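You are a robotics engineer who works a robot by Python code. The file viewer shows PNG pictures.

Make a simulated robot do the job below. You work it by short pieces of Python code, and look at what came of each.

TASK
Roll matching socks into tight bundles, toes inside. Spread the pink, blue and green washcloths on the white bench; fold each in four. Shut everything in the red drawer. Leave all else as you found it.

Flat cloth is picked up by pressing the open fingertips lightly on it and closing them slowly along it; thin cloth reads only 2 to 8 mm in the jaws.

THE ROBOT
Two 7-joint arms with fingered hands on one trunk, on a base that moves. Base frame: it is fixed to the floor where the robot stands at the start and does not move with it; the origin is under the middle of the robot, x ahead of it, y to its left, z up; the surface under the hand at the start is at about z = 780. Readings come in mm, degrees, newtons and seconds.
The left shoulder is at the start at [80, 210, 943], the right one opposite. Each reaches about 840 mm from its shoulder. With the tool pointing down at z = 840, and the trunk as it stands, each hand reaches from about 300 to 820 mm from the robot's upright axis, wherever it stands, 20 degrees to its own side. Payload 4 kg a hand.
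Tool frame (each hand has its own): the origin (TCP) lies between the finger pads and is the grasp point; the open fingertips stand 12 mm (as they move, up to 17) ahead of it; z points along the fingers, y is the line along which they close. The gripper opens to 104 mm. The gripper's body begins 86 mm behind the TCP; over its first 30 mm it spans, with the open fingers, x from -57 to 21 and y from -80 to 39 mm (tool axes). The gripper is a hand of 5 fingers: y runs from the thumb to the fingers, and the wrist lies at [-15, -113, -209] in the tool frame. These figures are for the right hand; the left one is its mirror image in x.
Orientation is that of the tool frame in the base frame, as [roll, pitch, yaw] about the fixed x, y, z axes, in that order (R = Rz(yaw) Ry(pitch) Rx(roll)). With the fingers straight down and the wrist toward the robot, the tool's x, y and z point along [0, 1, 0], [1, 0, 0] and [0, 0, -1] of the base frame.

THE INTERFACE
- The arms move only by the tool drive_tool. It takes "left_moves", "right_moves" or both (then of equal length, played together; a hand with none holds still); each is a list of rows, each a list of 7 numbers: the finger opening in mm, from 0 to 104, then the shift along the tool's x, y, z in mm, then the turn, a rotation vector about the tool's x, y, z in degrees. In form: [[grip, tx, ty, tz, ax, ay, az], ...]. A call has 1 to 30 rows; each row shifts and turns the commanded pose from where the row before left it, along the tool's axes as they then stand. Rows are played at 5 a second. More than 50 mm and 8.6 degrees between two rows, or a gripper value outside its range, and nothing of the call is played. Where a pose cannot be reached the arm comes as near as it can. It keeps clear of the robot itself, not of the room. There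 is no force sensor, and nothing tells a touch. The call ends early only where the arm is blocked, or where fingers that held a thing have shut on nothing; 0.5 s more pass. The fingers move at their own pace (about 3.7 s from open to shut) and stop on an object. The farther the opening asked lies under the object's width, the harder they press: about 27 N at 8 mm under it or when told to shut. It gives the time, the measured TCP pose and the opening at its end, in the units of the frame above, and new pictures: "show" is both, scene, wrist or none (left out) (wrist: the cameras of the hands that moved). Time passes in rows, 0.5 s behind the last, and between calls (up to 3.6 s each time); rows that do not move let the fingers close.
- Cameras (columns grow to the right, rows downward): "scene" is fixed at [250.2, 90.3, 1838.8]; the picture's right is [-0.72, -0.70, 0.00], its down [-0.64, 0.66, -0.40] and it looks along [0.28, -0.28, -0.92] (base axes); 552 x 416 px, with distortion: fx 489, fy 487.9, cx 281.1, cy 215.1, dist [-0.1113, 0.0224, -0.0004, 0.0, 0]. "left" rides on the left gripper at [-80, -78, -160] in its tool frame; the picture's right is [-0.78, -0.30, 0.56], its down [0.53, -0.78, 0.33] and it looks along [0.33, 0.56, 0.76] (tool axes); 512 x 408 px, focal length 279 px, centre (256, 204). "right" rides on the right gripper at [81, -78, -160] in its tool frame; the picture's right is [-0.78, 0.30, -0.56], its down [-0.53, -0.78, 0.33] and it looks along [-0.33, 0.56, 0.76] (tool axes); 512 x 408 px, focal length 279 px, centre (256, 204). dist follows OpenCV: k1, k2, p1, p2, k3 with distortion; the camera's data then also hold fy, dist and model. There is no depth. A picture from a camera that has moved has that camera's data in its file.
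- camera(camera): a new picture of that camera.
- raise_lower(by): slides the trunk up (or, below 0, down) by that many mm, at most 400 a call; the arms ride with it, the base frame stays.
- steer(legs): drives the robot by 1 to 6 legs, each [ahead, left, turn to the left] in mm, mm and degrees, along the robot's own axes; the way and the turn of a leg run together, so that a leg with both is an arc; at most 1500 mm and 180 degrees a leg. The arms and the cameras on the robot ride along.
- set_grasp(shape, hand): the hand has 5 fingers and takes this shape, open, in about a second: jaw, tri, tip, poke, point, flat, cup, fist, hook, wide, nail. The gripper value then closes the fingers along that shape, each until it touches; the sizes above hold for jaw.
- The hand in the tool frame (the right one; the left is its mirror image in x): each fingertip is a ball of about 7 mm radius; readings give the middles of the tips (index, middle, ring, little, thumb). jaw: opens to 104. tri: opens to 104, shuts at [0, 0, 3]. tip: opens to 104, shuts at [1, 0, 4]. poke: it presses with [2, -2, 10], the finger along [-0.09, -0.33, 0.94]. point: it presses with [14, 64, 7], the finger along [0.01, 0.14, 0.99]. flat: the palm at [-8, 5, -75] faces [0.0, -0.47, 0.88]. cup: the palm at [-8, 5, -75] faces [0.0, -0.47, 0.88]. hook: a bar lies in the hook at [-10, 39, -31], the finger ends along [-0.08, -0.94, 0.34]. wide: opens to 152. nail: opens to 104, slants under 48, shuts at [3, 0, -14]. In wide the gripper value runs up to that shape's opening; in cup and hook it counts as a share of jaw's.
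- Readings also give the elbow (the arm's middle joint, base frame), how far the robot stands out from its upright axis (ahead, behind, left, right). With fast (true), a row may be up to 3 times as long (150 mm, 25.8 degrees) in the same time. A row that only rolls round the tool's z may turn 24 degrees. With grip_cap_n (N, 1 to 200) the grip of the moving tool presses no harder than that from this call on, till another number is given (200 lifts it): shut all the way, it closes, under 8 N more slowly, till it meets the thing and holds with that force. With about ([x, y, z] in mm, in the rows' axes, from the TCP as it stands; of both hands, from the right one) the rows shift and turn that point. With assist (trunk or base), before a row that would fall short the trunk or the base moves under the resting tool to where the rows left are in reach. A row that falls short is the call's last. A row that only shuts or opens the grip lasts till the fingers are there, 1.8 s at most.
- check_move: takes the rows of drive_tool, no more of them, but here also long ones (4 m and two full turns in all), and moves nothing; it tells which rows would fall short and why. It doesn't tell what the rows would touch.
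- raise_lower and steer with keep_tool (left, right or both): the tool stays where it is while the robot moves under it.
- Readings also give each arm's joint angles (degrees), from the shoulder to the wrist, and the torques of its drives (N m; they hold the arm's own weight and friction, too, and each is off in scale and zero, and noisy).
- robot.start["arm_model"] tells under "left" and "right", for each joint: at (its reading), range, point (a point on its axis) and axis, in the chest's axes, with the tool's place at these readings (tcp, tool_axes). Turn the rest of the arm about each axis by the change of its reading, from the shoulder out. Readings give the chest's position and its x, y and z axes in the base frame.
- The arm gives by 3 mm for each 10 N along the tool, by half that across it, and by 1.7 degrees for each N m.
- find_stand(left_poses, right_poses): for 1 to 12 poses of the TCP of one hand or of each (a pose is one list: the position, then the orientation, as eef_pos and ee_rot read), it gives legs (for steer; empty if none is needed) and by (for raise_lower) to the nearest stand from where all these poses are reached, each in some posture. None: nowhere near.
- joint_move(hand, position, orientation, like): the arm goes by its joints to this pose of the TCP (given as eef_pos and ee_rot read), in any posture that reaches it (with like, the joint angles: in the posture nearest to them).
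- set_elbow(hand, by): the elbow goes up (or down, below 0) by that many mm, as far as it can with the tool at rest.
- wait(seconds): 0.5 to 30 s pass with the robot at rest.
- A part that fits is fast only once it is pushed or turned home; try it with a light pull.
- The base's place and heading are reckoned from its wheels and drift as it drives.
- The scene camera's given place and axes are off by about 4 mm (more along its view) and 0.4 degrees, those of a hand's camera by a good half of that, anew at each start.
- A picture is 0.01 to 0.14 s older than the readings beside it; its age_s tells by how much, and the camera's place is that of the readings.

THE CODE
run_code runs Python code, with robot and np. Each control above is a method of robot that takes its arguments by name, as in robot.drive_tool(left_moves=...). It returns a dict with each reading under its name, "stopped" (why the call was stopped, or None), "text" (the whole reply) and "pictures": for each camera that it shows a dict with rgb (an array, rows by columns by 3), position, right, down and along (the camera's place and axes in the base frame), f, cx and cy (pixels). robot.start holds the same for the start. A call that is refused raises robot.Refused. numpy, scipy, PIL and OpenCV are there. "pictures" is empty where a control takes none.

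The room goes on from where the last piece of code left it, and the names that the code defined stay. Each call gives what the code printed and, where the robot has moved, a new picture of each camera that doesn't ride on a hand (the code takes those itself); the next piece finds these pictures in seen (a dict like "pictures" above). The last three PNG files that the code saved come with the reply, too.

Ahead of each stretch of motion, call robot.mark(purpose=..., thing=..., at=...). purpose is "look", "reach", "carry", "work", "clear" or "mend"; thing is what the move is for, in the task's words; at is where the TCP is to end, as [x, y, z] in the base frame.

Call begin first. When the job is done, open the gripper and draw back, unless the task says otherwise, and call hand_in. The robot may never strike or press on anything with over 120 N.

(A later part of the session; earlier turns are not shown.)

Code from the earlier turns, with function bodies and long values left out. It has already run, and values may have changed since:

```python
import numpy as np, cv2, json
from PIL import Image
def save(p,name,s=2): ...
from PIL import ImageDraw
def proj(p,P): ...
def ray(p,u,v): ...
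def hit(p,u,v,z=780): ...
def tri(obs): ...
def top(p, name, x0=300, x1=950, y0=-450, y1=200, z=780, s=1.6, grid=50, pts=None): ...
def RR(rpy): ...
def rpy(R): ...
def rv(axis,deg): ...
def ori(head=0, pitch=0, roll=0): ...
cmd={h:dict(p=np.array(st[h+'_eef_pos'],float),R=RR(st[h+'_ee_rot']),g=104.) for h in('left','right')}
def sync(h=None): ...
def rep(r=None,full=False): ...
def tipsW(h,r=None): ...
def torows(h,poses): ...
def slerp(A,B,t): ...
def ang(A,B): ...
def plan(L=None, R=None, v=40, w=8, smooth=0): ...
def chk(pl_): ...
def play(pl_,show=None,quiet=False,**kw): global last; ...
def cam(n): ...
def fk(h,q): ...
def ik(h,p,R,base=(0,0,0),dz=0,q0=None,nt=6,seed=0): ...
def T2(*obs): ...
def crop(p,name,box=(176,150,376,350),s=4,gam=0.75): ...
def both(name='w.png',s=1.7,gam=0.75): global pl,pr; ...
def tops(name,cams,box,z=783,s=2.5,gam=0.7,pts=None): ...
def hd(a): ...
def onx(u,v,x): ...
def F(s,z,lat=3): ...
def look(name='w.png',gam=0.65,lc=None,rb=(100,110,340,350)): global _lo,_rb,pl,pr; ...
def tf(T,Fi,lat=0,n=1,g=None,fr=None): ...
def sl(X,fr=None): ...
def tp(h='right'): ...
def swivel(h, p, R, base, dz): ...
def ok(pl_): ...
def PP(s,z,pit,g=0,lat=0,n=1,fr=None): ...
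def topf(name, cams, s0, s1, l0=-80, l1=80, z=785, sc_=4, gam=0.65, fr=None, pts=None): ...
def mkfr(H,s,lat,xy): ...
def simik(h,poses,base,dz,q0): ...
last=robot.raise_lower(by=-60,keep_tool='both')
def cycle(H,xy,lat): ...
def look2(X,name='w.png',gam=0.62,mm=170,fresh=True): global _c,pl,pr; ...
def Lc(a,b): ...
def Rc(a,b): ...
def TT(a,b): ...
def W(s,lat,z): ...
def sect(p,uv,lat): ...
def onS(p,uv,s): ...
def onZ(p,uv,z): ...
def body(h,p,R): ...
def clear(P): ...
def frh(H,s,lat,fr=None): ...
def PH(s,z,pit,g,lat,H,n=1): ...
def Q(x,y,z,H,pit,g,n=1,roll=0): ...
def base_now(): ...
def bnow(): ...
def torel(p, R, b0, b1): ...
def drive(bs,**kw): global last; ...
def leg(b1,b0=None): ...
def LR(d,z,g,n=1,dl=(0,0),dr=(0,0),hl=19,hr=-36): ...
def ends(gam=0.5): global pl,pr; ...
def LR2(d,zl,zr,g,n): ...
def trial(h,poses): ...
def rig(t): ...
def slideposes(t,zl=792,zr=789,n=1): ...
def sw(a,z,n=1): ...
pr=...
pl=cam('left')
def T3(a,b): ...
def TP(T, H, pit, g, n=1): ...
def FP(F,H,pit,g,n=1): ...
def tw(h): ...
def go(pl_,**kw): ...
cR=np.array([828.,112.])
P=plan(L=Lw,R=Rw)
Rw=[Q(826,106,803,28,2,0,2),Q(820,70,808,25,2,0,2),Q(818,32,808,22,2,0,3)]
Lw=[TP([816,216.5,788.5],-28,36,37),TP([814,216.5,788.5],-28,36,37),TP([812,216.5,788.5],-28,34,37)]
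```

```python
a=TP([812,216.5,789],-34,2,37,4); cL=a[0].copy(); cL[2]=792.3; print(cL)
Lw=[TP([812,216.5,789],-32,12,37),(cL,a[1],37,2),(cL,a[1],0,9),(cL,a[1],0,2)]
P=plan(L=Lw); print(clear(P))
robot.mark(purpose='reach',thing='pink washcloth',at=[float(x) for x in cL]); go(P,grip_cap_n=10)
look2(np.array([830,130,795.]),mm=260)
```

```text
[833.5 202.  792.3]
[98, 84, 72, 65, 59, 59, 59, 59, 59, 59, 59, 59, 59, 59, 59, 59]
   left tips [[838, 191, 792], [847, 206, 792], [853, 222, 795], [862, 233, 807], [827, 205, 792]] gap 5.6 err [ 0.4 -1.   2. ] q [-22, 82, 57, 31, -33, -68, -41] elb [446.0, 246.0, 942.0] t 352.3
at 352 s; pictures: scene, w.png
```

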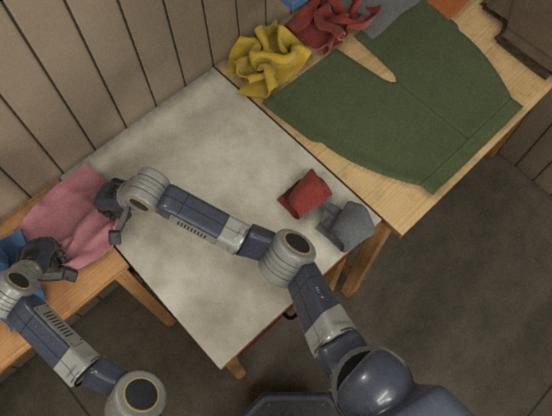

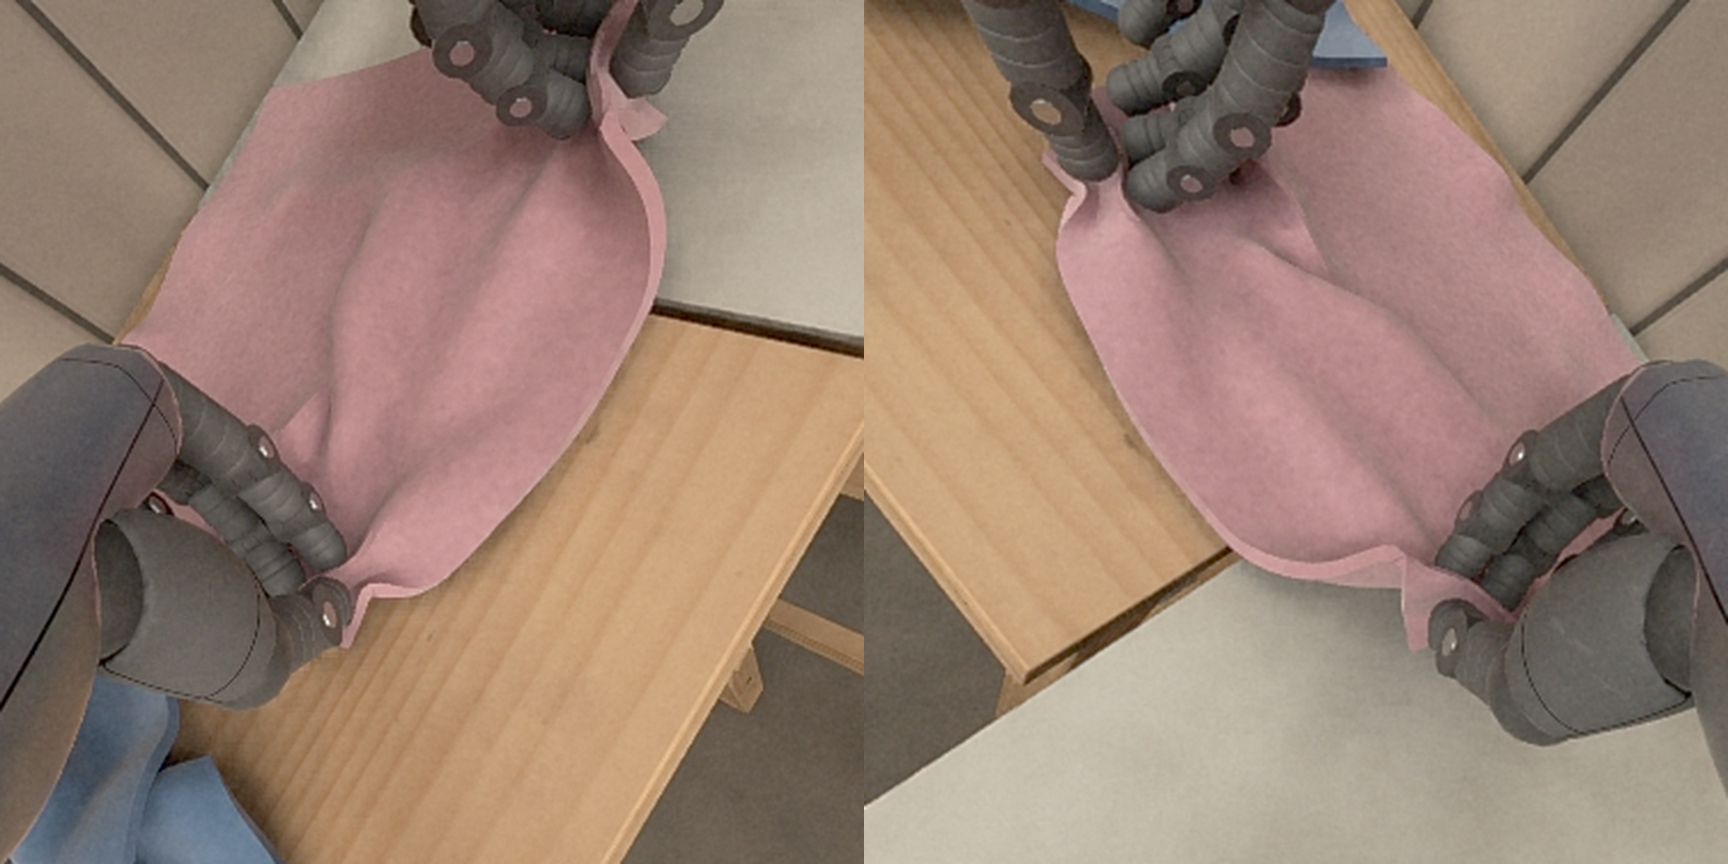

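```python
def seqL(yc):
    y=yc+92
    return [Q(650,y,1030,-25,25,0),Q(560,y,900,-25,12,0),Q(450,y,795,-25,2,0),Q(415,y,795,-15,-2,0),Q(392,y,778,-15,40,0),Q(425,y,795,-15,0,0),Q(520,y,880,-15,-10,0),Q(615,y,800,-15,-15,0)]
def seq2():
    return [Q(572,40,800,-92,0,0),Q(572,80,795,-92,0,0),Q(572,98,778,-92,40,0),Q(572,68,795,-92,0,0),Q(572,-20,880,-92,-10,0),Q(572,-115,805,-92,-15,0)]
for base,dz in [((-70,-50,-2.6),52),((-70,-50,-2.6),130),((-40,-50,-2.6),150),((0,-50,-2.6),200),((-20,-50,-2.6),200)]:
    o=simik('left',seqL(-50),base,dz,last['left_joint angles'])
    print(base,dz); 
    for e,q,el in o: print('   ',round(e,1),np.round(q).astype(int).tolist(),np.round(el))
    o=simik('left',seq2(),base,dz,o[-1][1])
    for e,q,el in o: print('  2',round(e,1),np.round(q).astype(int).tolist(),np.round(el))
```

```text
(-70, -50, -2.6) 52
    0.0 [-21, 88, 41, 61, -16, -83, -36] [289.  26. 970.]
    0.0 [-37, 77, 56, 85, -30, -92, -48] [232. -42. 919.]
    0.0 [-54, 67, 70, 106, -36, -95, -56] [153. -83. 870.]
    0.0 [-63, 69, 72, 111, -48, -92, -48] [ 118. -104.  882.]
    0.0 [-86, 70, 123, 131, 27, -65, -95] [  10. -130.  904.]
    0.0 [-65, 105, 99, 111, -66, -59, -69] [ 111. -118. 1077.]
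    0.0 [-46, 102, 83, 75, -82, -80, -43] [ 197.  -78. 1057.]
    0.0 [-25, 91, 83, 38, -76, -76, -26] [ 275.   -2. 1000.]
  2 0.0 [-12, 93, 98, 29, -63, -99, -103] [ 304.   62. 1016.]
  2 0.0 [-8, 93, 100, 28, -65, -100, -107] [ 311.   84. 1017.]
  2 7.2 [18, 78, 104, 2, -31, -103, -107] [309. 214. 938.]
  2 0.0 [-9, 90, 89, 28, -53, -102, -104] [309.  75. 998.]
  2 0.0 [-15, 100, 81, 15, -56, -100, -84] [ 296.   47. 1042.]
  2 6.5 [-19, 94, 79, 2, -58, -86, -72] [ 291.   27. 1011.]
(-70, -50, -2.6) 130
    0.0 [-27, 81, 52, 68, -18, -78, -46] [ 268.   -2. 1013.]
    0.0 [-40, 68, 64, 87, -25, -84, -52] [209. -45. 955.]
    0.0 [-57, 53, 76, 104, -23, -87, -53] [122. -59. 889.]
    0.0 [-66, 53, 78, 110, -33, -85, -43] [ 88. -73. 892.]
    0.0 [-88, 62, 135, 120, 44, -62, -104] [   5. -116.  946.]
    0.0 [-66, 81, 100, 109, -45, -66, -66] [ 109. -128. 1032.]
    0.0 [-47, 89, 83, 78, -69, -77, -45] [ 200.  -85. 1068.]
    0.0 [-25, 82, 81, 38, -69, -70, -27] [ 273.    0. 1030.]
  2 0.0 [-11, 84, 92, 27, -54, -94, -106] [ 305.   66. 1043.]
  2 0.0 [-7, 84, 94, 25, -56, -95, -109] [ 311.   89. 1042.]
  2 19.6 [18, 71, 102, 2, -30, -98, -114] [300. 211. 980.]
  2 0.0 [-8, 82, 88, 26, -50, -96, -108] [ 308.   82. 1033.]
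  2 0.0 [-19, 92, 84, 23, -58, -95, -91] [ 291.   27. 1082.]
  2 6.3 [-19, 86, 81, 2, -60, -79, -75] [ 290.   27. 1051.]
(-40, -50, -2.6) 150
    0.0 [-33, 80, 59, 78, -21, -80, -52] [ 277.  -30. 1030.]
    0.0 [-46, 67, 70, 94, -25, -84, -57] [215. -63. 971.]
    0.0 [-64, 48, 81, 109, -19, -86, -53] [118. -55. 890.]
    0.0 [-74, 47, 84, 115, -28, -85, -40] [ 82. -61. 888.]
    0.0 [-92, 62, 144, 120, 52, -64, -110] [  18. -116.  969.]
    0.0 [-65, 95, 115, 114, -43, -53, -83] [ 146. -126. 1129.]
    0.0 [-52, 95, 93, 87, -75, -69, -51] [ 207.  -99. 1122.]
    0.0 [-32, 82, 90, 50, -72, -67, -34] [ 283.  -30. 1053.]
  2 0.0 [-18, 84, 100, 41, -60, -94, -114] [ 322.   31. 1067.]
  2 0.0 [-13, 84, 102, 40, -63, -95, -118] [ 332.   55. 1068.]
  2 7.8 [18, 68, 103, 2, -33, -101, -117] [325. 214. 987.]
  2 0.0 [-15, 79, 88, 41, -48, -99, -114] [ 324.   46. 1037.]
  2 0.0 [-28, 88, 81, 40, -55, -99, -98] [ 298.  -13. 1079.]
  2 0.0 [-29, 82, 80, 20, -56, -83, -82] [ 292.  -17. 1051.]
(0, -50, -2.6) 200
    0.0 [-41, 73, 66, 90, -18, -80, -58] [ 284.  -54. 1051.]
    0.0 [-54, 58, 77, 103, -18, -82, -59] [213. -66. 983.]
    0.0 [-80, 26, 88, 113, -4, -81, -38] [ 87.  23. 873.]
    0.0 [-92, 38, 100, 118, -19, -78, -35] [ 56. -28. 908.]
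    27.1 [-107, 56, 147, 117, 53, -50, -103] [ -7. -83. 988.]
    0.0 [-81, 67, 112, 117, -26, -64, -66] [ 104. -123. 1032.]
    0.0 [-58, 80, 89, 96, -59, -75, -52] [ 216. -112. 1093.]
    0.0 [-39, 73, 87, 61, -60, -67, -38] [ 291.  -49. 1055.]
  2 0.0 [-24, 66, 76, 53, -29, -102, -113] [ 324.   15. 1019.]
  2 0.0 [-20, 68, 81, 52, -36, -103, -119] [ 339.   31. 1031.]
  2 0.0 [19, 62, 88, 3, -19, -102, -122] [ 350.  210. 1003.]
  2 0.0 [-21, 66, 76, 52, -30, -103, -116] [ 332.   29. 1018.]
  2 0.0 [-33, 71, 62, 56, -32, -106, -98] [ 307.  -24. 1040.]
  2 0.0 [-38, 69, 61, 38, -33, -88, -85] [ 289.  -36. 1027.]
(-20, -50, -2.6) 200
    0.0 [-39, 76, 68, 85, -19, -77, -59] [ 273.  -49. 1062.]
    0.0 [-52, 62, 78, 98, -20, -80, -61] [208. -68. 997.]
    0.0 [-74, 36, 88, 109, -9, -80, -47] [ 93. -19. 900.]
    0.0 [-85, 39, 95, 115, -20, -77, -37] [ 58. -36. 912.]
    14.1 [-107, 53, 147, 114, 59, -50, -105] [-24. -74. 974.]
    0.0 [-81, 55, 104, 114, -24, -69, -53] [ 79. -93. 976.]
    0.0 [-54, 73, 81, 91, -54, -80, -47] [ 209.  -95. 1055.]
    0.0 [-35, 71, 80, 55, -57, -68, -34] [ 282.  -30. 1041.]
  2 0.0 [-19, 65, 66, 45, -21, -101, -108] [ 312.   40. 1008.]
  2 0.0 [-15, 66, 71, 44, -27, -102, -114] [ 324.   56. 1017.]
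  2 9.7 [19, 63, 83, 2, -13, -99, -122] [ 331.  212. 1005.]
  2 0.0 [-17, 67, 73, 45, -29, -101, -113] [ 322.   47. 1022.]
  2 0.0 [-29, 72, 58, 48, -28, -104, -95] [ 302.   -5. 1041.]
  2 0.0 [-32, 71, 55, 28, -29, -85, -82] [ 292.  -15. 1034.]
at 352 s; pictures: none, as the robot has not moved
```

```python
BW=np.array([-65,15,-2.6]); HB=-2.6
def mir(p,yc): return (np.array([p[0][0],2*yc-p[0][1],p[0][2]]),np.diag([1,-1,1])@p[1]@np.diag([-1,1,1]),)+tuple(p[2:])
for h,sq in(('left',seqL(-50)),('right',[mir(p,-50) for p in seqL(-50)])):
    print(h,[(round(e,1),int(q[3])) for e,q,_ in simik(h,sq,BW,52,last[h+'_joint angles'])])
Lw=[Q(830,202,812,-33,4,0,2),Q(815,203,870,-32,10,0),Q(800,203,950,-30,18,0),Q(800,203,1010,-28,24,0),Q(802,203,1040,-28,25,0,2)]
Rw=[Q(820,31,815,23,4,0,2),Q(812,30,870,25,10,0),Q(800,30,950,27,18,0),Q(800,30,1010,28,24,0),Q(802,30,1040,28,25,0,2)]
P=plan(L=Lw,R=Rw,smooth=1); print(len(P['left']),ok(P),clear(P))
robot.mark(purpose='carry',thing='pink washcloth',at=[802,203,1040]); go(P); both()
```

```text
left [(np.float64(0.0), 60), (np.float64(0.0), 83), (np.float64(0.0), 103), (np.float64(0.0), 107), (np.float64(0.0), 127), (np.float64(0.0), 107), (np.float64(0.0), 71), (np.float64(0.0), 33)]
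right [(np.float64(0.0), 56), (np.float64(0.0), 81), (np.float64(0.0), 103), (np.float64(0.0), 110), (np.float64(0.0), 129), (np.float64(0.0), 109), (np.float64(0.0), 72), (np.float64(0.0), 34)]
11 True [61, 64, 73, 82, 88, 94, 100, 105, 109, 110, 111]
   left tips [[807, 191, 1039], [813, 208, 1040], [816, 226, 1041], [819, 241, 1052], [795, 204, 1035]] gap 3.8 err [-1.  -0.9  0.5] q [-34, 96, 54, 61, -31, -79, -41] elb [417.0, 191.0, 1012.0] t 355.7
   right tips [[810, 42, 1043], [817, 26, 1042], [822, 8, 1044], [825, -5, 1056], [796, 29, 1038]] gap 10.4 err [-0.7  0.   0.9] q [22, 88, -36, 61, 59, -72, -4] elb [450.0, -170.0, 970.0] t 355.7
at 356 s; pictures: scene, w.png
```

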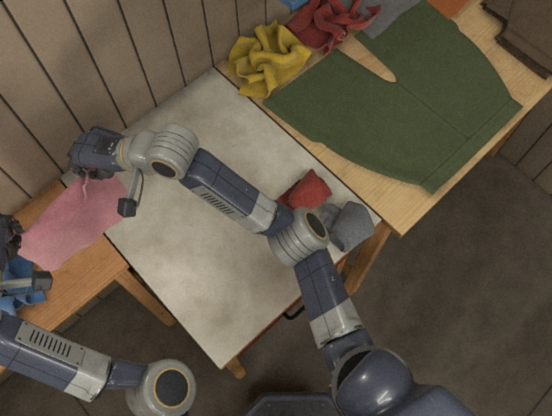

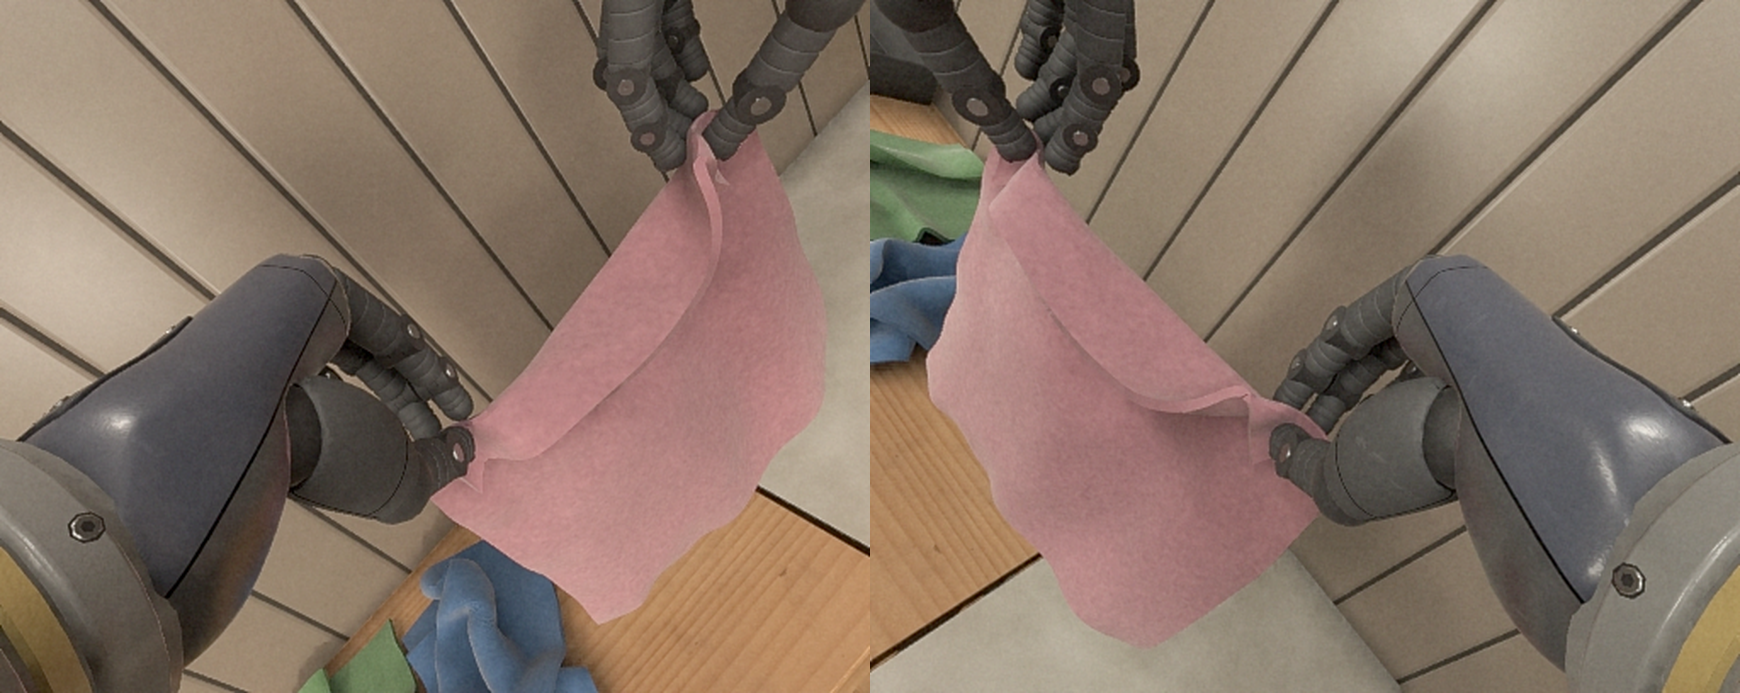

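```python
def B3(a,b):
    X,e=tri([(pl,a[0]/1.7-.5,a[1]/1.7-.5),(pr,(b[0]-870)/1.7-.5,b[1]/1.7-.5)]); return np.round(X),float(np.round(np.abs(e).max(),1))
print(B3((600,622),(930,385)),B3((822,405),(1147,648)),B3((600,395),(1060,335)))
robot.mark(purpose='carry',thing='pink washcloth',at=[640,20,1040])
drive([BW]); rep()
both(); print(cmd['left']['p'],cmd['right']['p'])
```

```text
(array([835., 228., 812.]), 4.7) (array([858., -20., 750.]), 6.0) (array([800., 139., 985.]), 6.5)
[[-160. -156.   -2.]] None [-63.3, 13.4, -2.7] 358.3
t 358.3 stopped None base [-63.3, 13.4, -2.7] chest [-60.1, 12.3, 995.2]
  left [ 639.7   21.  1040.2] err [0. 0. 0.] aerr [0. 0. 0.] gap 3.8 q [-34, 95, 54, 61, -31, -79, -41] elb [255.0, 26.0, 1011.9]
  right [ 632.7 -151.  1040.4] err [0. 0. 0.] aerr [0. 0. 0.] gap 8.2 q [22, 88, -36, 61, 59, -72, -4] elb [273.0, -337.0, 969.0]
[ 639.7   21.  1040.2] [ 632.7 -151.  1040.4]
at 358 s; pictures: scene, w.png
```

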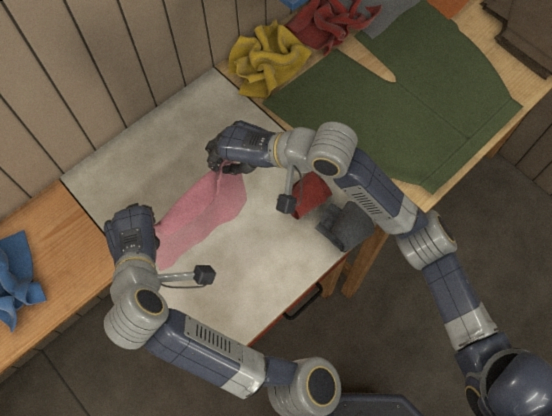

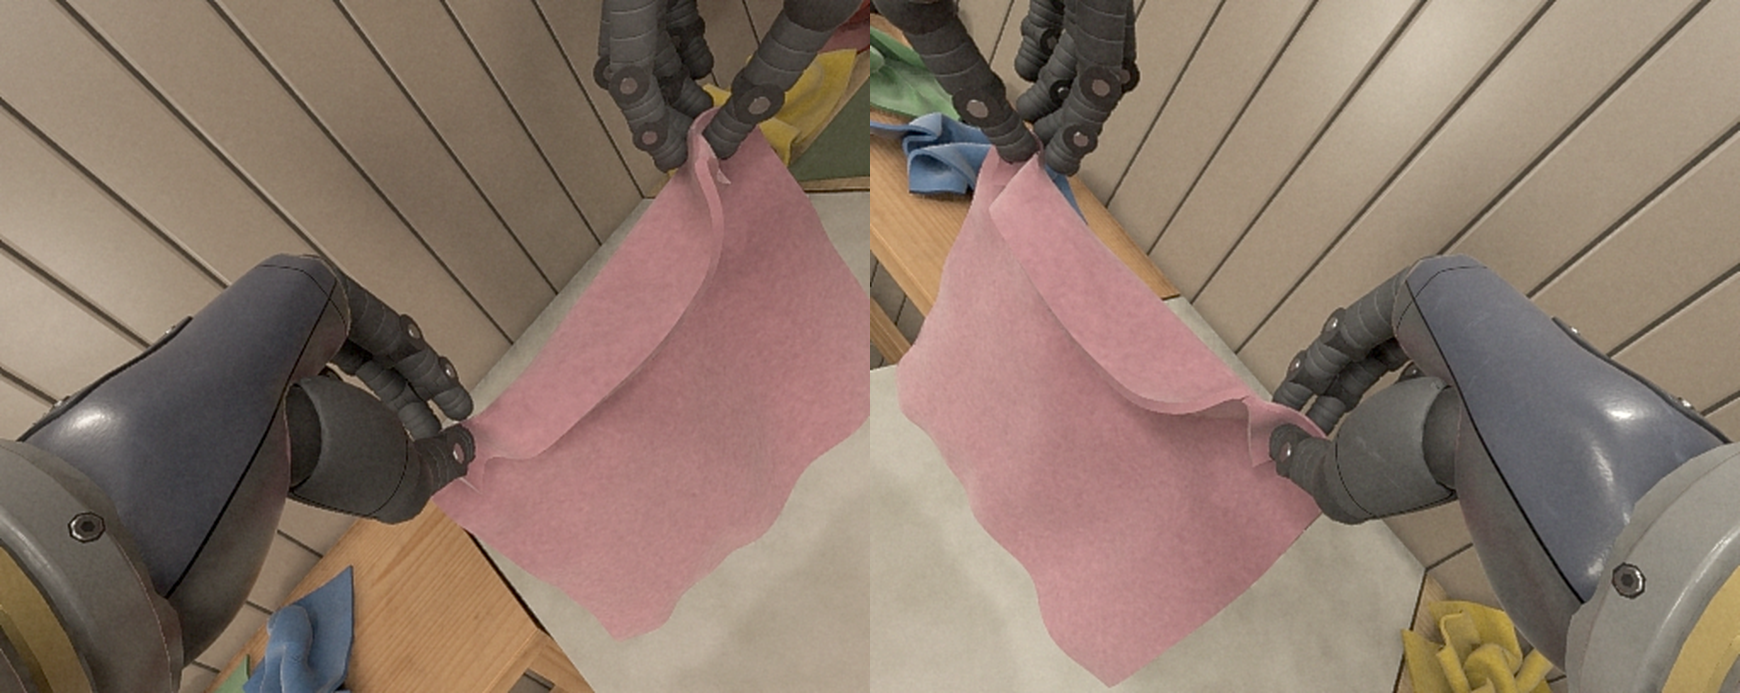

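```python
sc=cam('scene')
print(B3((620,640),(903,410)),B3((620,640),(897,375)),B3((668,610),(920,425)),B3((735,550),(975,515)),B3((770,530),(1005,548)))
for z in (780,790,800):
    print(z,hit(pl,620/1.7-.5,640/1.7-.5,z),hit(pr,(1110-870)/1.7-.5,687/1.7-.5,z),hit(pr,(903-870)/1.7-.5,410/1.7-.5,z))
crop(sc,'s.png',(120,140,280,300),6,0.7)
```

```text
(array([665.,  47., 792.]), 7.5) (array([644.,  44., 843.]), 3.4) (array([640.,  11., 830.]), 2.0) (array([646., -49., 795.]), 1.2) (array([648., -77., 782.]), 3.2)
780 [681.4  48.3 780. ] [ 646.  -195.5  780. ] [661.3  50.1 780. ]
790 [676.   47.6 790. ] [ 641.4 -193.9  790. ] [656.3  45.1 790. ]
800 [670.6  46.9 800. ] [ 636.7 -192.4  800. ] [651.2  40.  800. ]
at 362 s; pictures: s.png
```

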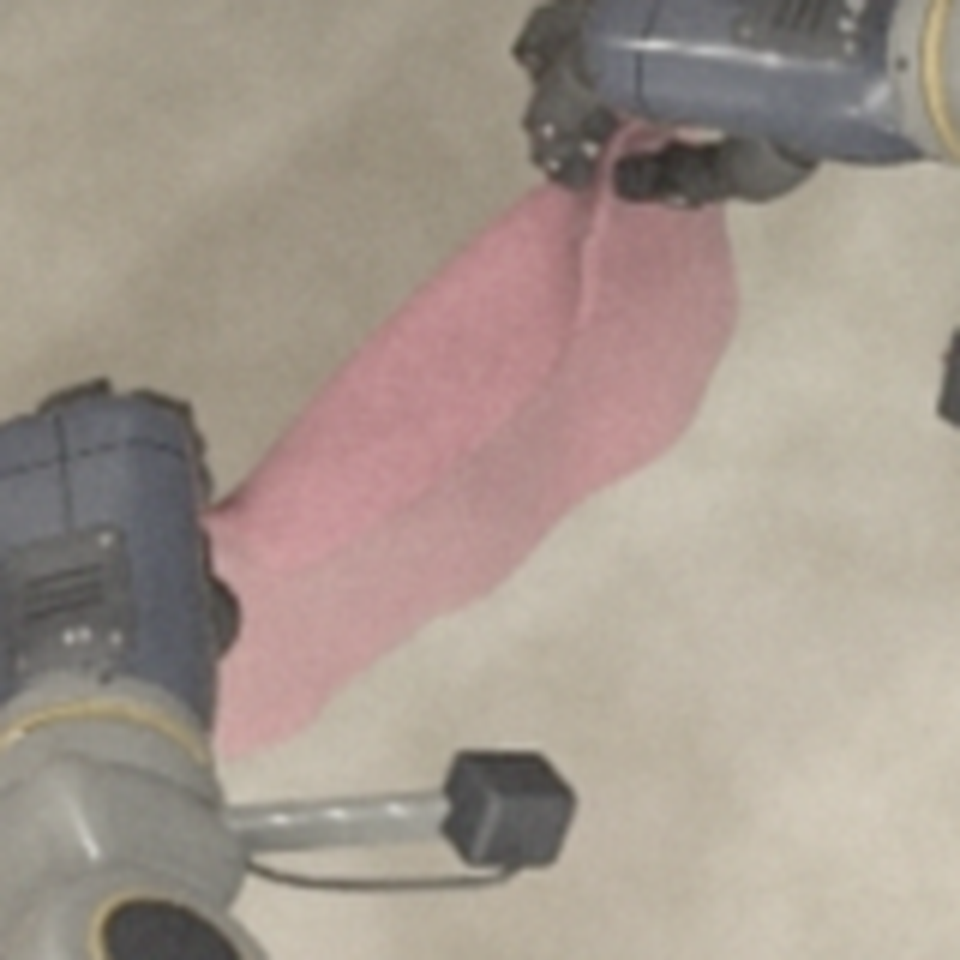

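```python
FB=dict(H=HB,N=np.array([0.,0,0]))
def BP(x,y,z):
    # bench frame: x along the bench normal, y to the left; same origin as the base frame
    return x*hd(HB)+y*hd(HB+90)+[0,0,z]
def toB(P):
    P=np.asarray(P,float); return np.stack([P@hd(HB),P@hd(HB+90),P[...,2]],-1)
print(toB([[413,60,780],[405,-60,780],[400,-150,780],[415,95,780],[1030,70,780]]))
def pair(x,z,pit,g=0,n=1,yc=-30,half=86,toe=29):
    return (BP(x,yc+half,z),ori(HB-toe,pit),g,n),(BP(x,yc-half,z),ori(HB+toe,pit),g,n)
def go2(ws,smooth=0,**kw):
    P=plan(L=[w[0] for w in ws],R=[w[1] for w in ws],smooth=smooth); c=clear(P); print('rows',len(P['left']),'clear',min(c))
    if min(c)<8: raise RuntimeError('too near %s'%c)
    return go(P,**kw)
ws=[pair(660,1040,25,n=1,yc=-34),pair(700,1038,25,n=2,yc=-31),pair(712,1033,25,n=2),pair(700,1012,24,n=2),pair(650,965,20,n=2),pair(580,905,14,n=3),pair(510,850,8,n=3),pair(474,832,4,n=2),pair(460,826,2,n=2)]
robot.mark(purpose='work',thing='pink washcloth',at=[float(x) for x in ws[-1][0][0]])
go2(ws,smooth=1); both(); sc=cam('scene'); tops('t.png',[pl,pr,sc],(380,760,-220,120),z=783,s=1.8)
```

```text
[[ 409.9   78.7  780. ]
 [ 407.3  -41.6  780. ]
 [ 406.4 -131.7  780. ]
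 [ 410.3  113.7  780. ]
 [1025.8  116.7  780. ]]
rows 19 clear 63
   left tips [[465, 25, 821], [472, 40, 822], [478, 59, 827], [486, 71, 838], [454, 39, 824]] gap 1.6 err [-0.3 -0.1  0.1] q [-57, 67, 60, 100, -36, -98, -48] elb [151.0, -24.0, 870.0] t 366.5
   right tips [[462, -127, 822], [468, -143, 822], [472, -160, 825], [480, -172, 838], [448, -138, 823]] gap 7.2 err [-0.4 -0.3 -0.2] q [36, 60, -51, 102, 51, -92, 12] elb [197.0, -369.0, 834.0] t 366.5
at 367 s; pictures: scene, w.png, t.png
```

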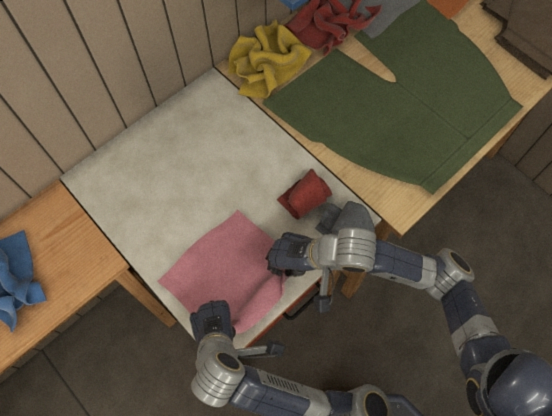

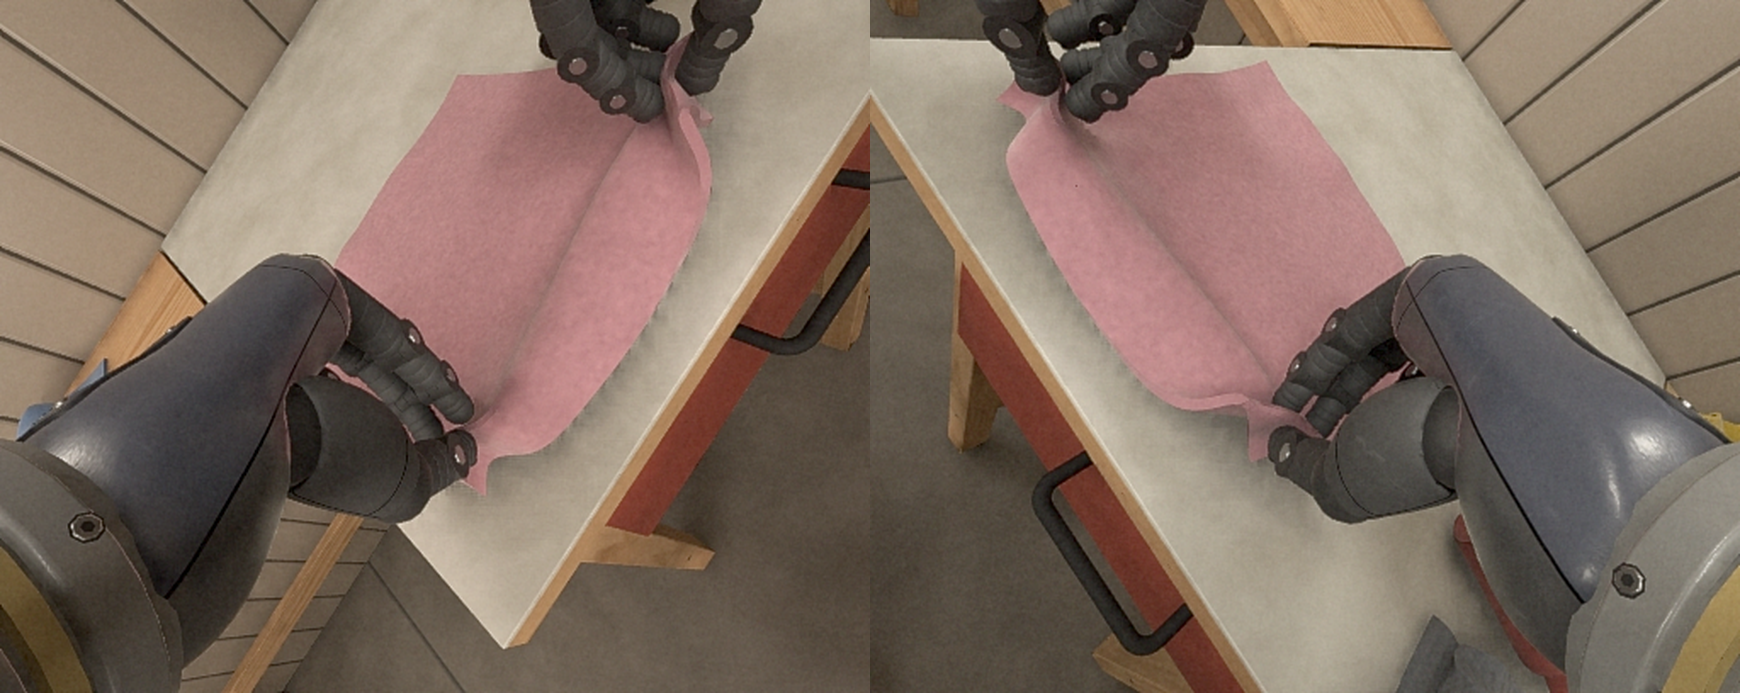

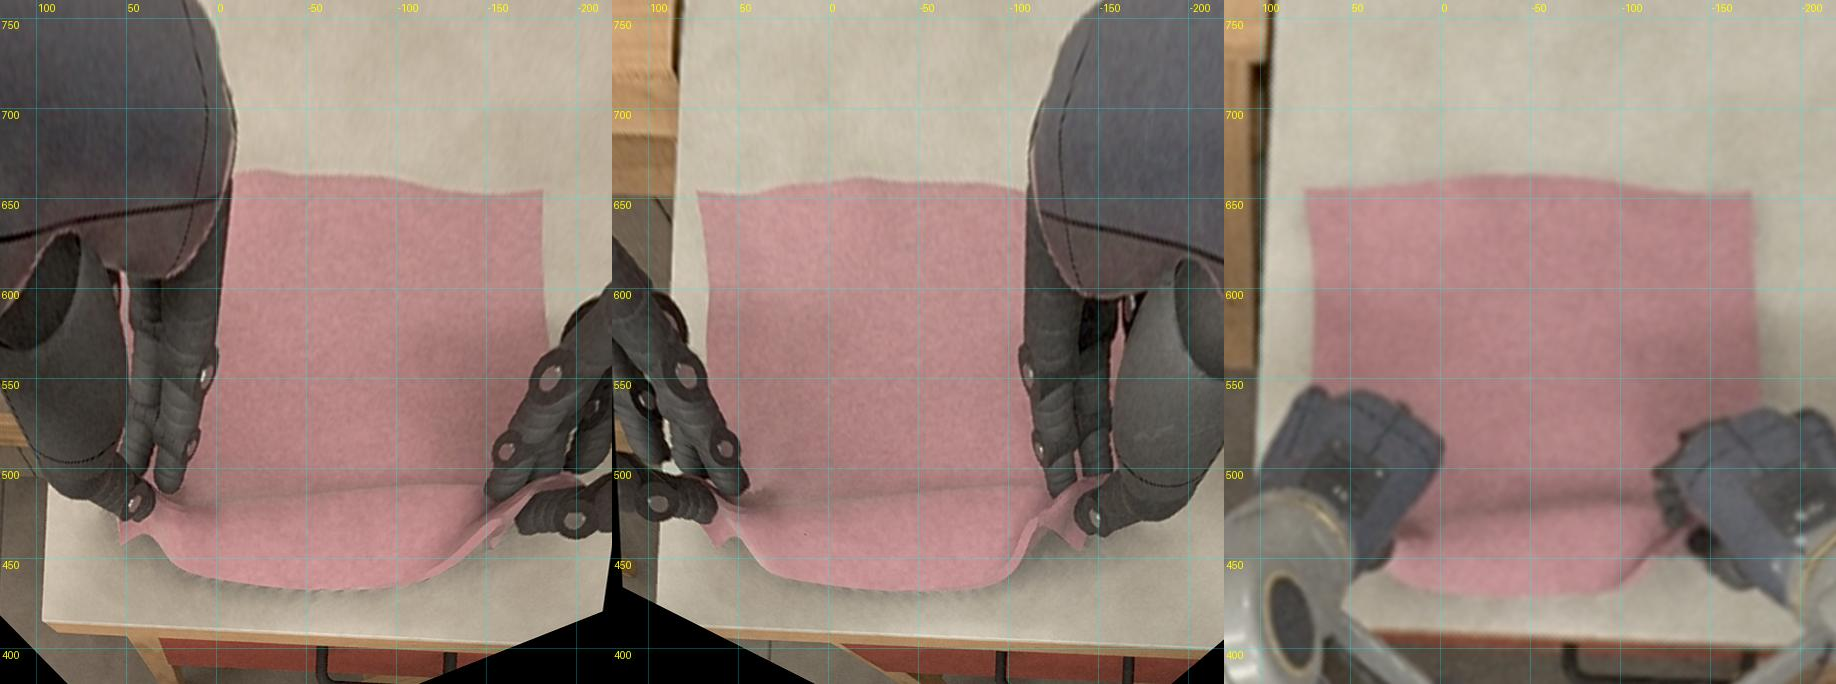

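```python
def pairF(x,z,pit,g,n=1,yc=-30,half=82.5,toe=29):
    return FP(BP(x,yc+half,z),HB-toe,pit,g,n),FP(BP(x,yc-half,z),HB+toe,pit,g,n)
ws=[pairF(468,803,2,0,2),pairF(470,790.5,2,0,2),pairF(473,790.3,2,8,2),pairF(482,790.3,2,37,7),pairF(482,790.3,2,37,1),pairF(481,808,2,37,2)]
robot.mark(purpose='work',thing='pink washcloth',at=[float(x) for x in ws[-1][0][0]])
go2(ws); both(); sc=cam('scene'); tops('t.png',[pl,pr,sc],(380,760,-220,120),z=783,s=1.8)
```

```text
rows 16 clear 63
   left tips [[479, 26, 808], [488, 41, 808], [498, 54, 813], [507, 66, 824], [438, 58, 808]] gap 34.8 err [-0.2 -0.   0.4] q [-56, 65, 62, 101, -34, -97, -50] elb [148.0, -20.0, 862.0] t 370.5
   right tips [[473, -129, 808], [480, -144, 808], [488, -159, 812], [496, -171, 823], [429, -157, 807]] gap 35.3 err [-0.1  0.2 -0. ] q [38, 58, -53, 103, 50, -90, 11] elb [184.0, -373.0, 825.0] t 370.5
at 371 s; pictures: scene, w.png, t.png
```

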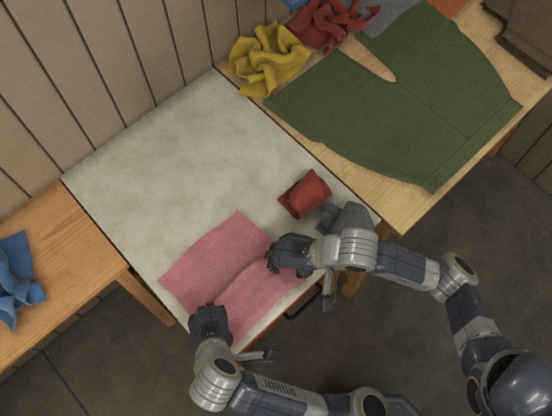

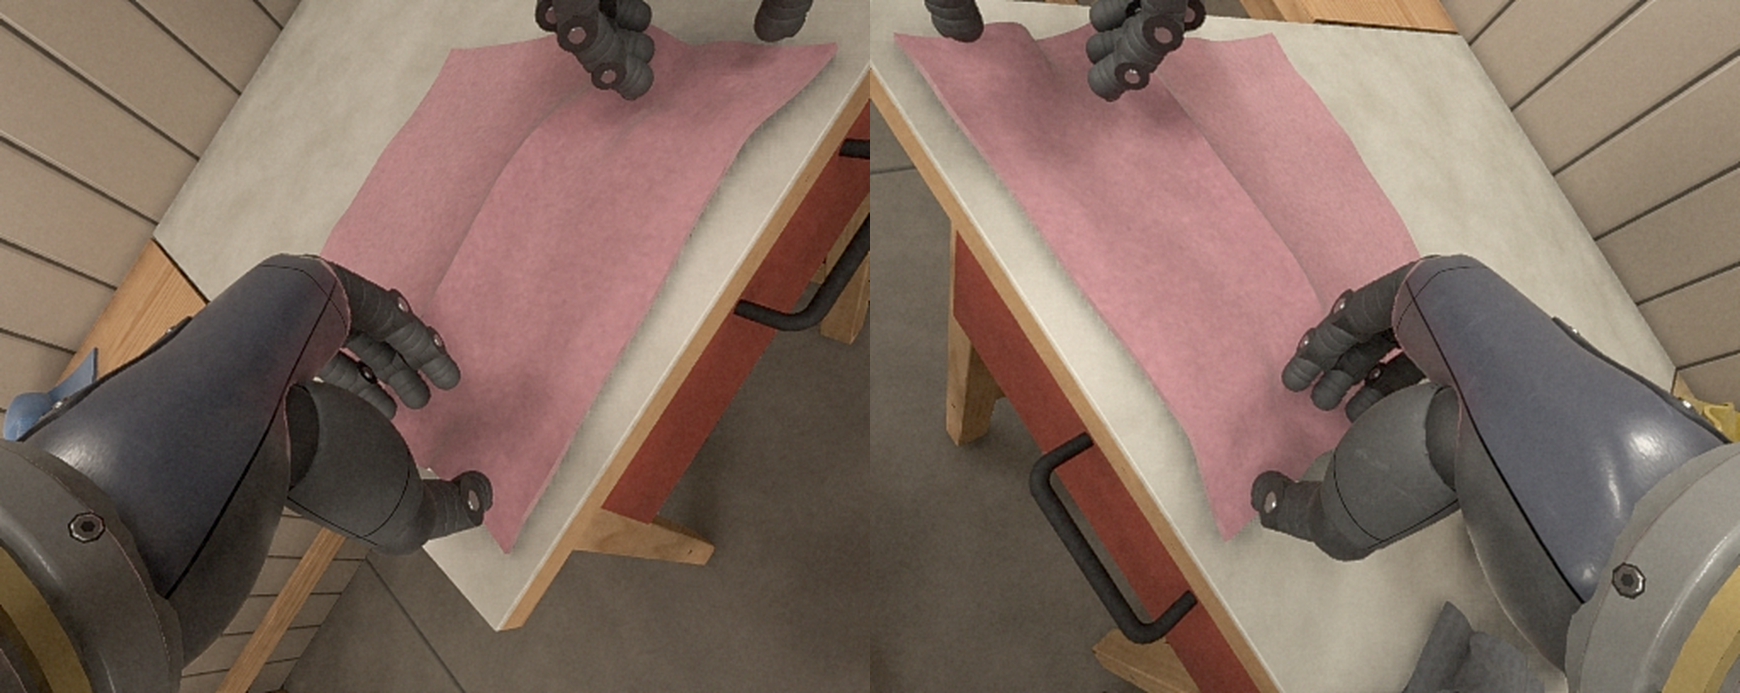

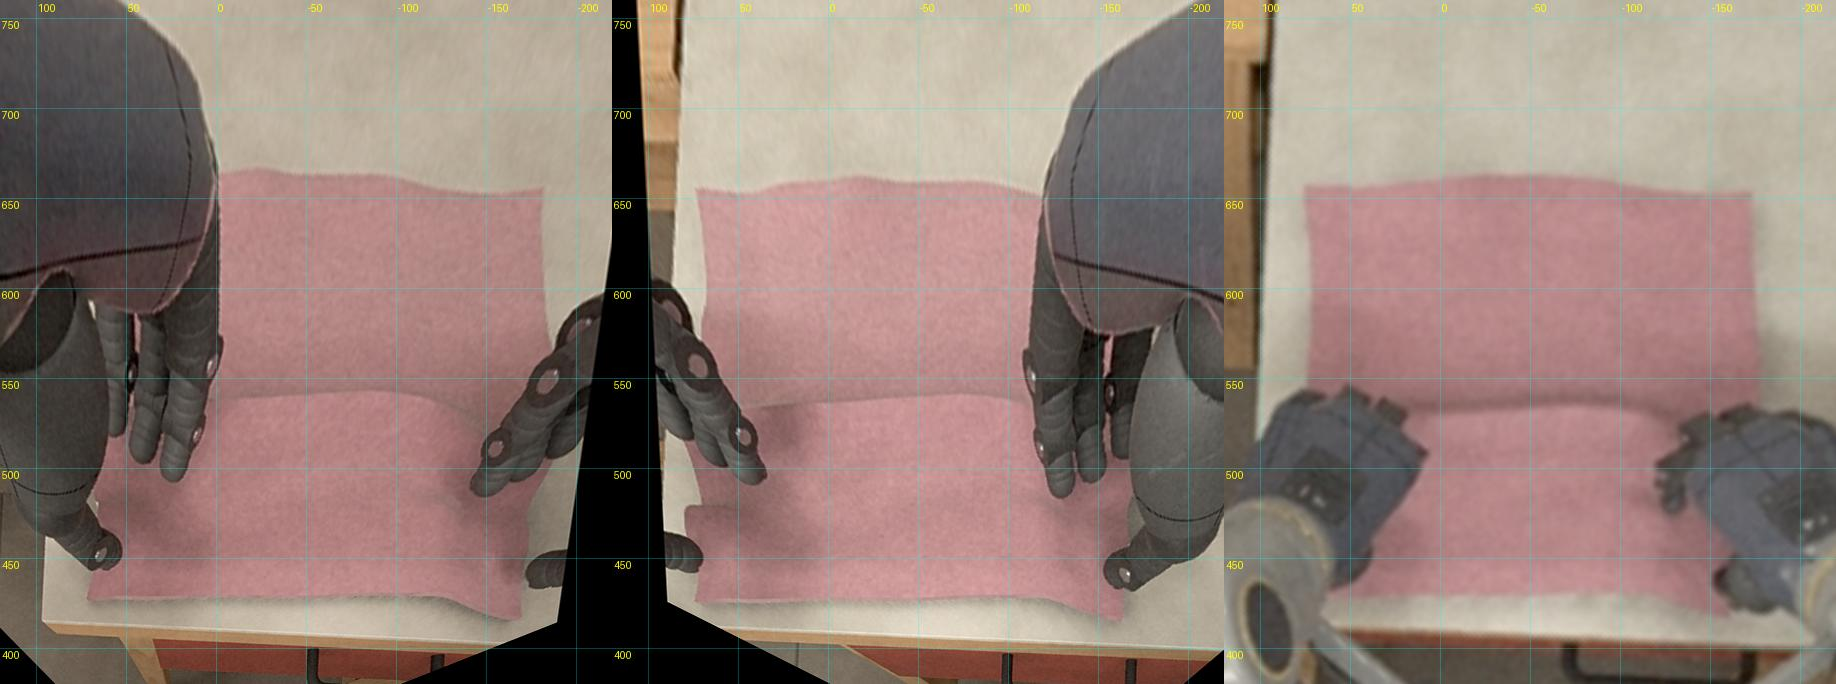

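```python
ws=[pairF(520,828,0,30,1,half=88,toe=22),pairF(580,822,-6,26,1,half=92,toe=15),pairF(596,800,-8,24,1,half=92,toe=15),pairF(598,790,-8,24,2,half=92,toe=15),pairF(630,790,-8,24,4,half=93,toe=15),pairF(626,812,-6,24,1,half=93,toe=15)]
robot.mark(purpose='work',thing='pink washcloth',at=[float(x) for x in ws[-1][0][0]])
go2(ws)
ws=[pairF(520,822,-3,44,1,half=95,toe=15),pairF(480,815,-2,50,1,half=95,toe=15)]
robot.mark(purpose='reach',thing='pink washcloth',at=[float(x) for x in ws[-1][0][0]])
go2(ws)
def topb(name,cams,x0,x1,y0,y1,z=783,s=2.,gam=0.7):
    # bench frame map: up = x, left = y
    ims=[]; X=x1-(np.arange(int((x1-x0)*s))+.5)/s; Y=y1-(np.arange(int((y1-y0)*s))+.5)/s
    XX,YY=np.meshgrid(X,Y,indexing='ij'); P=XX[...,None]*hd(HB)+YY[...,None]*hd(HB+90)+[0,0,z]
    for p in cams:
        uv=proj(p,P).astype(np.float32); uv[((P-p['position'])@p['along'])<10]=-99
        im=Image.fromarray(cv2.remap(np.clip((p['rgb']/255.)**gam*255,0,255).astype(np.uint8),uv[...,0],uv[...,1],cv2.INTER_CUBIC)); d=ImageDraw.Draw(im,'RGBA')
        for x in range(int(np.ceil(x0/25)*25),int(x1)+1,25):
            d.line([(0,(x1-x)*s),(im.width,(x1-x)*s)],fill=(0,255,255,70 if x%50==0 else 30))
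            if x%50==0: d.text((2,(x1-x)*s),str(x),fill=(0,0,255,255))
        for y in range(int(np.ceil(y0/25)*25),int(y1)+1,25):
            d.line([((y1-y)*s,0),((y1-y)*s,im.height)],fill=(0,255,255,70 if y%50==0 else 30))
            if y%50==0: d.text(((y1-y)*s+2,2),str(y),fill=(0,0,255,255))
        ims.append(im)
    im=Image.new('RGB',(sum(i.width for i in ims),ims[0].height))
    for k,i in enumerate(ims): im.paste(i,(k*i.width,0))
    im.save(name)
both(); sc=cam('scene'); topb('t.png',[pl,pr,sc],375,725,-175,150,s=2)
```

```text
rows 12 clear 17
   left tips [[627, 28, 812], [632, 45, 812], [638, 60, 815], [646, 74, 827], [591, 46, 817]] gap 23.3 err [ 0.2 -0.4  0.3] q [-34, 80, 55, 53, -46, -81, -23] elb [250.0, 31.0, 930.0] t 373.5
   right tips [[619, -145, 812], [623, -162, 812], [628, -178, 817], [634, -192, 828], [582, -159, 818]] gap 24.0 err [0.5 0.4 0.6] q [18, 76, -49, 57, 47, -83, 11] elb [272.0, -313.0, 910.0] t 373.5
rows 5 clear 27
   left tips [[481, 36, 816], [486, 52, 816], [491, 68, 819], [499, 81, 832], [421, 61, 819]] gap 49.3 err [ 0.1 -1.8  1.2] q [-59, 66, 58, 101, -45, -96, -36] elb [139.0, -26.0, 864.0] t 375.7
   right tips [[472, -141, 815], [477, -157, 815], [481, -174, 819], [487, -188, 830], [411, -160, 818]] gap 48.8 err [ 0.3 -0.   0.4] q [35, 61, -53, 104, 44, -99, 27] elb [200.0, -370.0, 839.0] t 375.7
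at 376 s; pictures: scene, w.png, t.png
```

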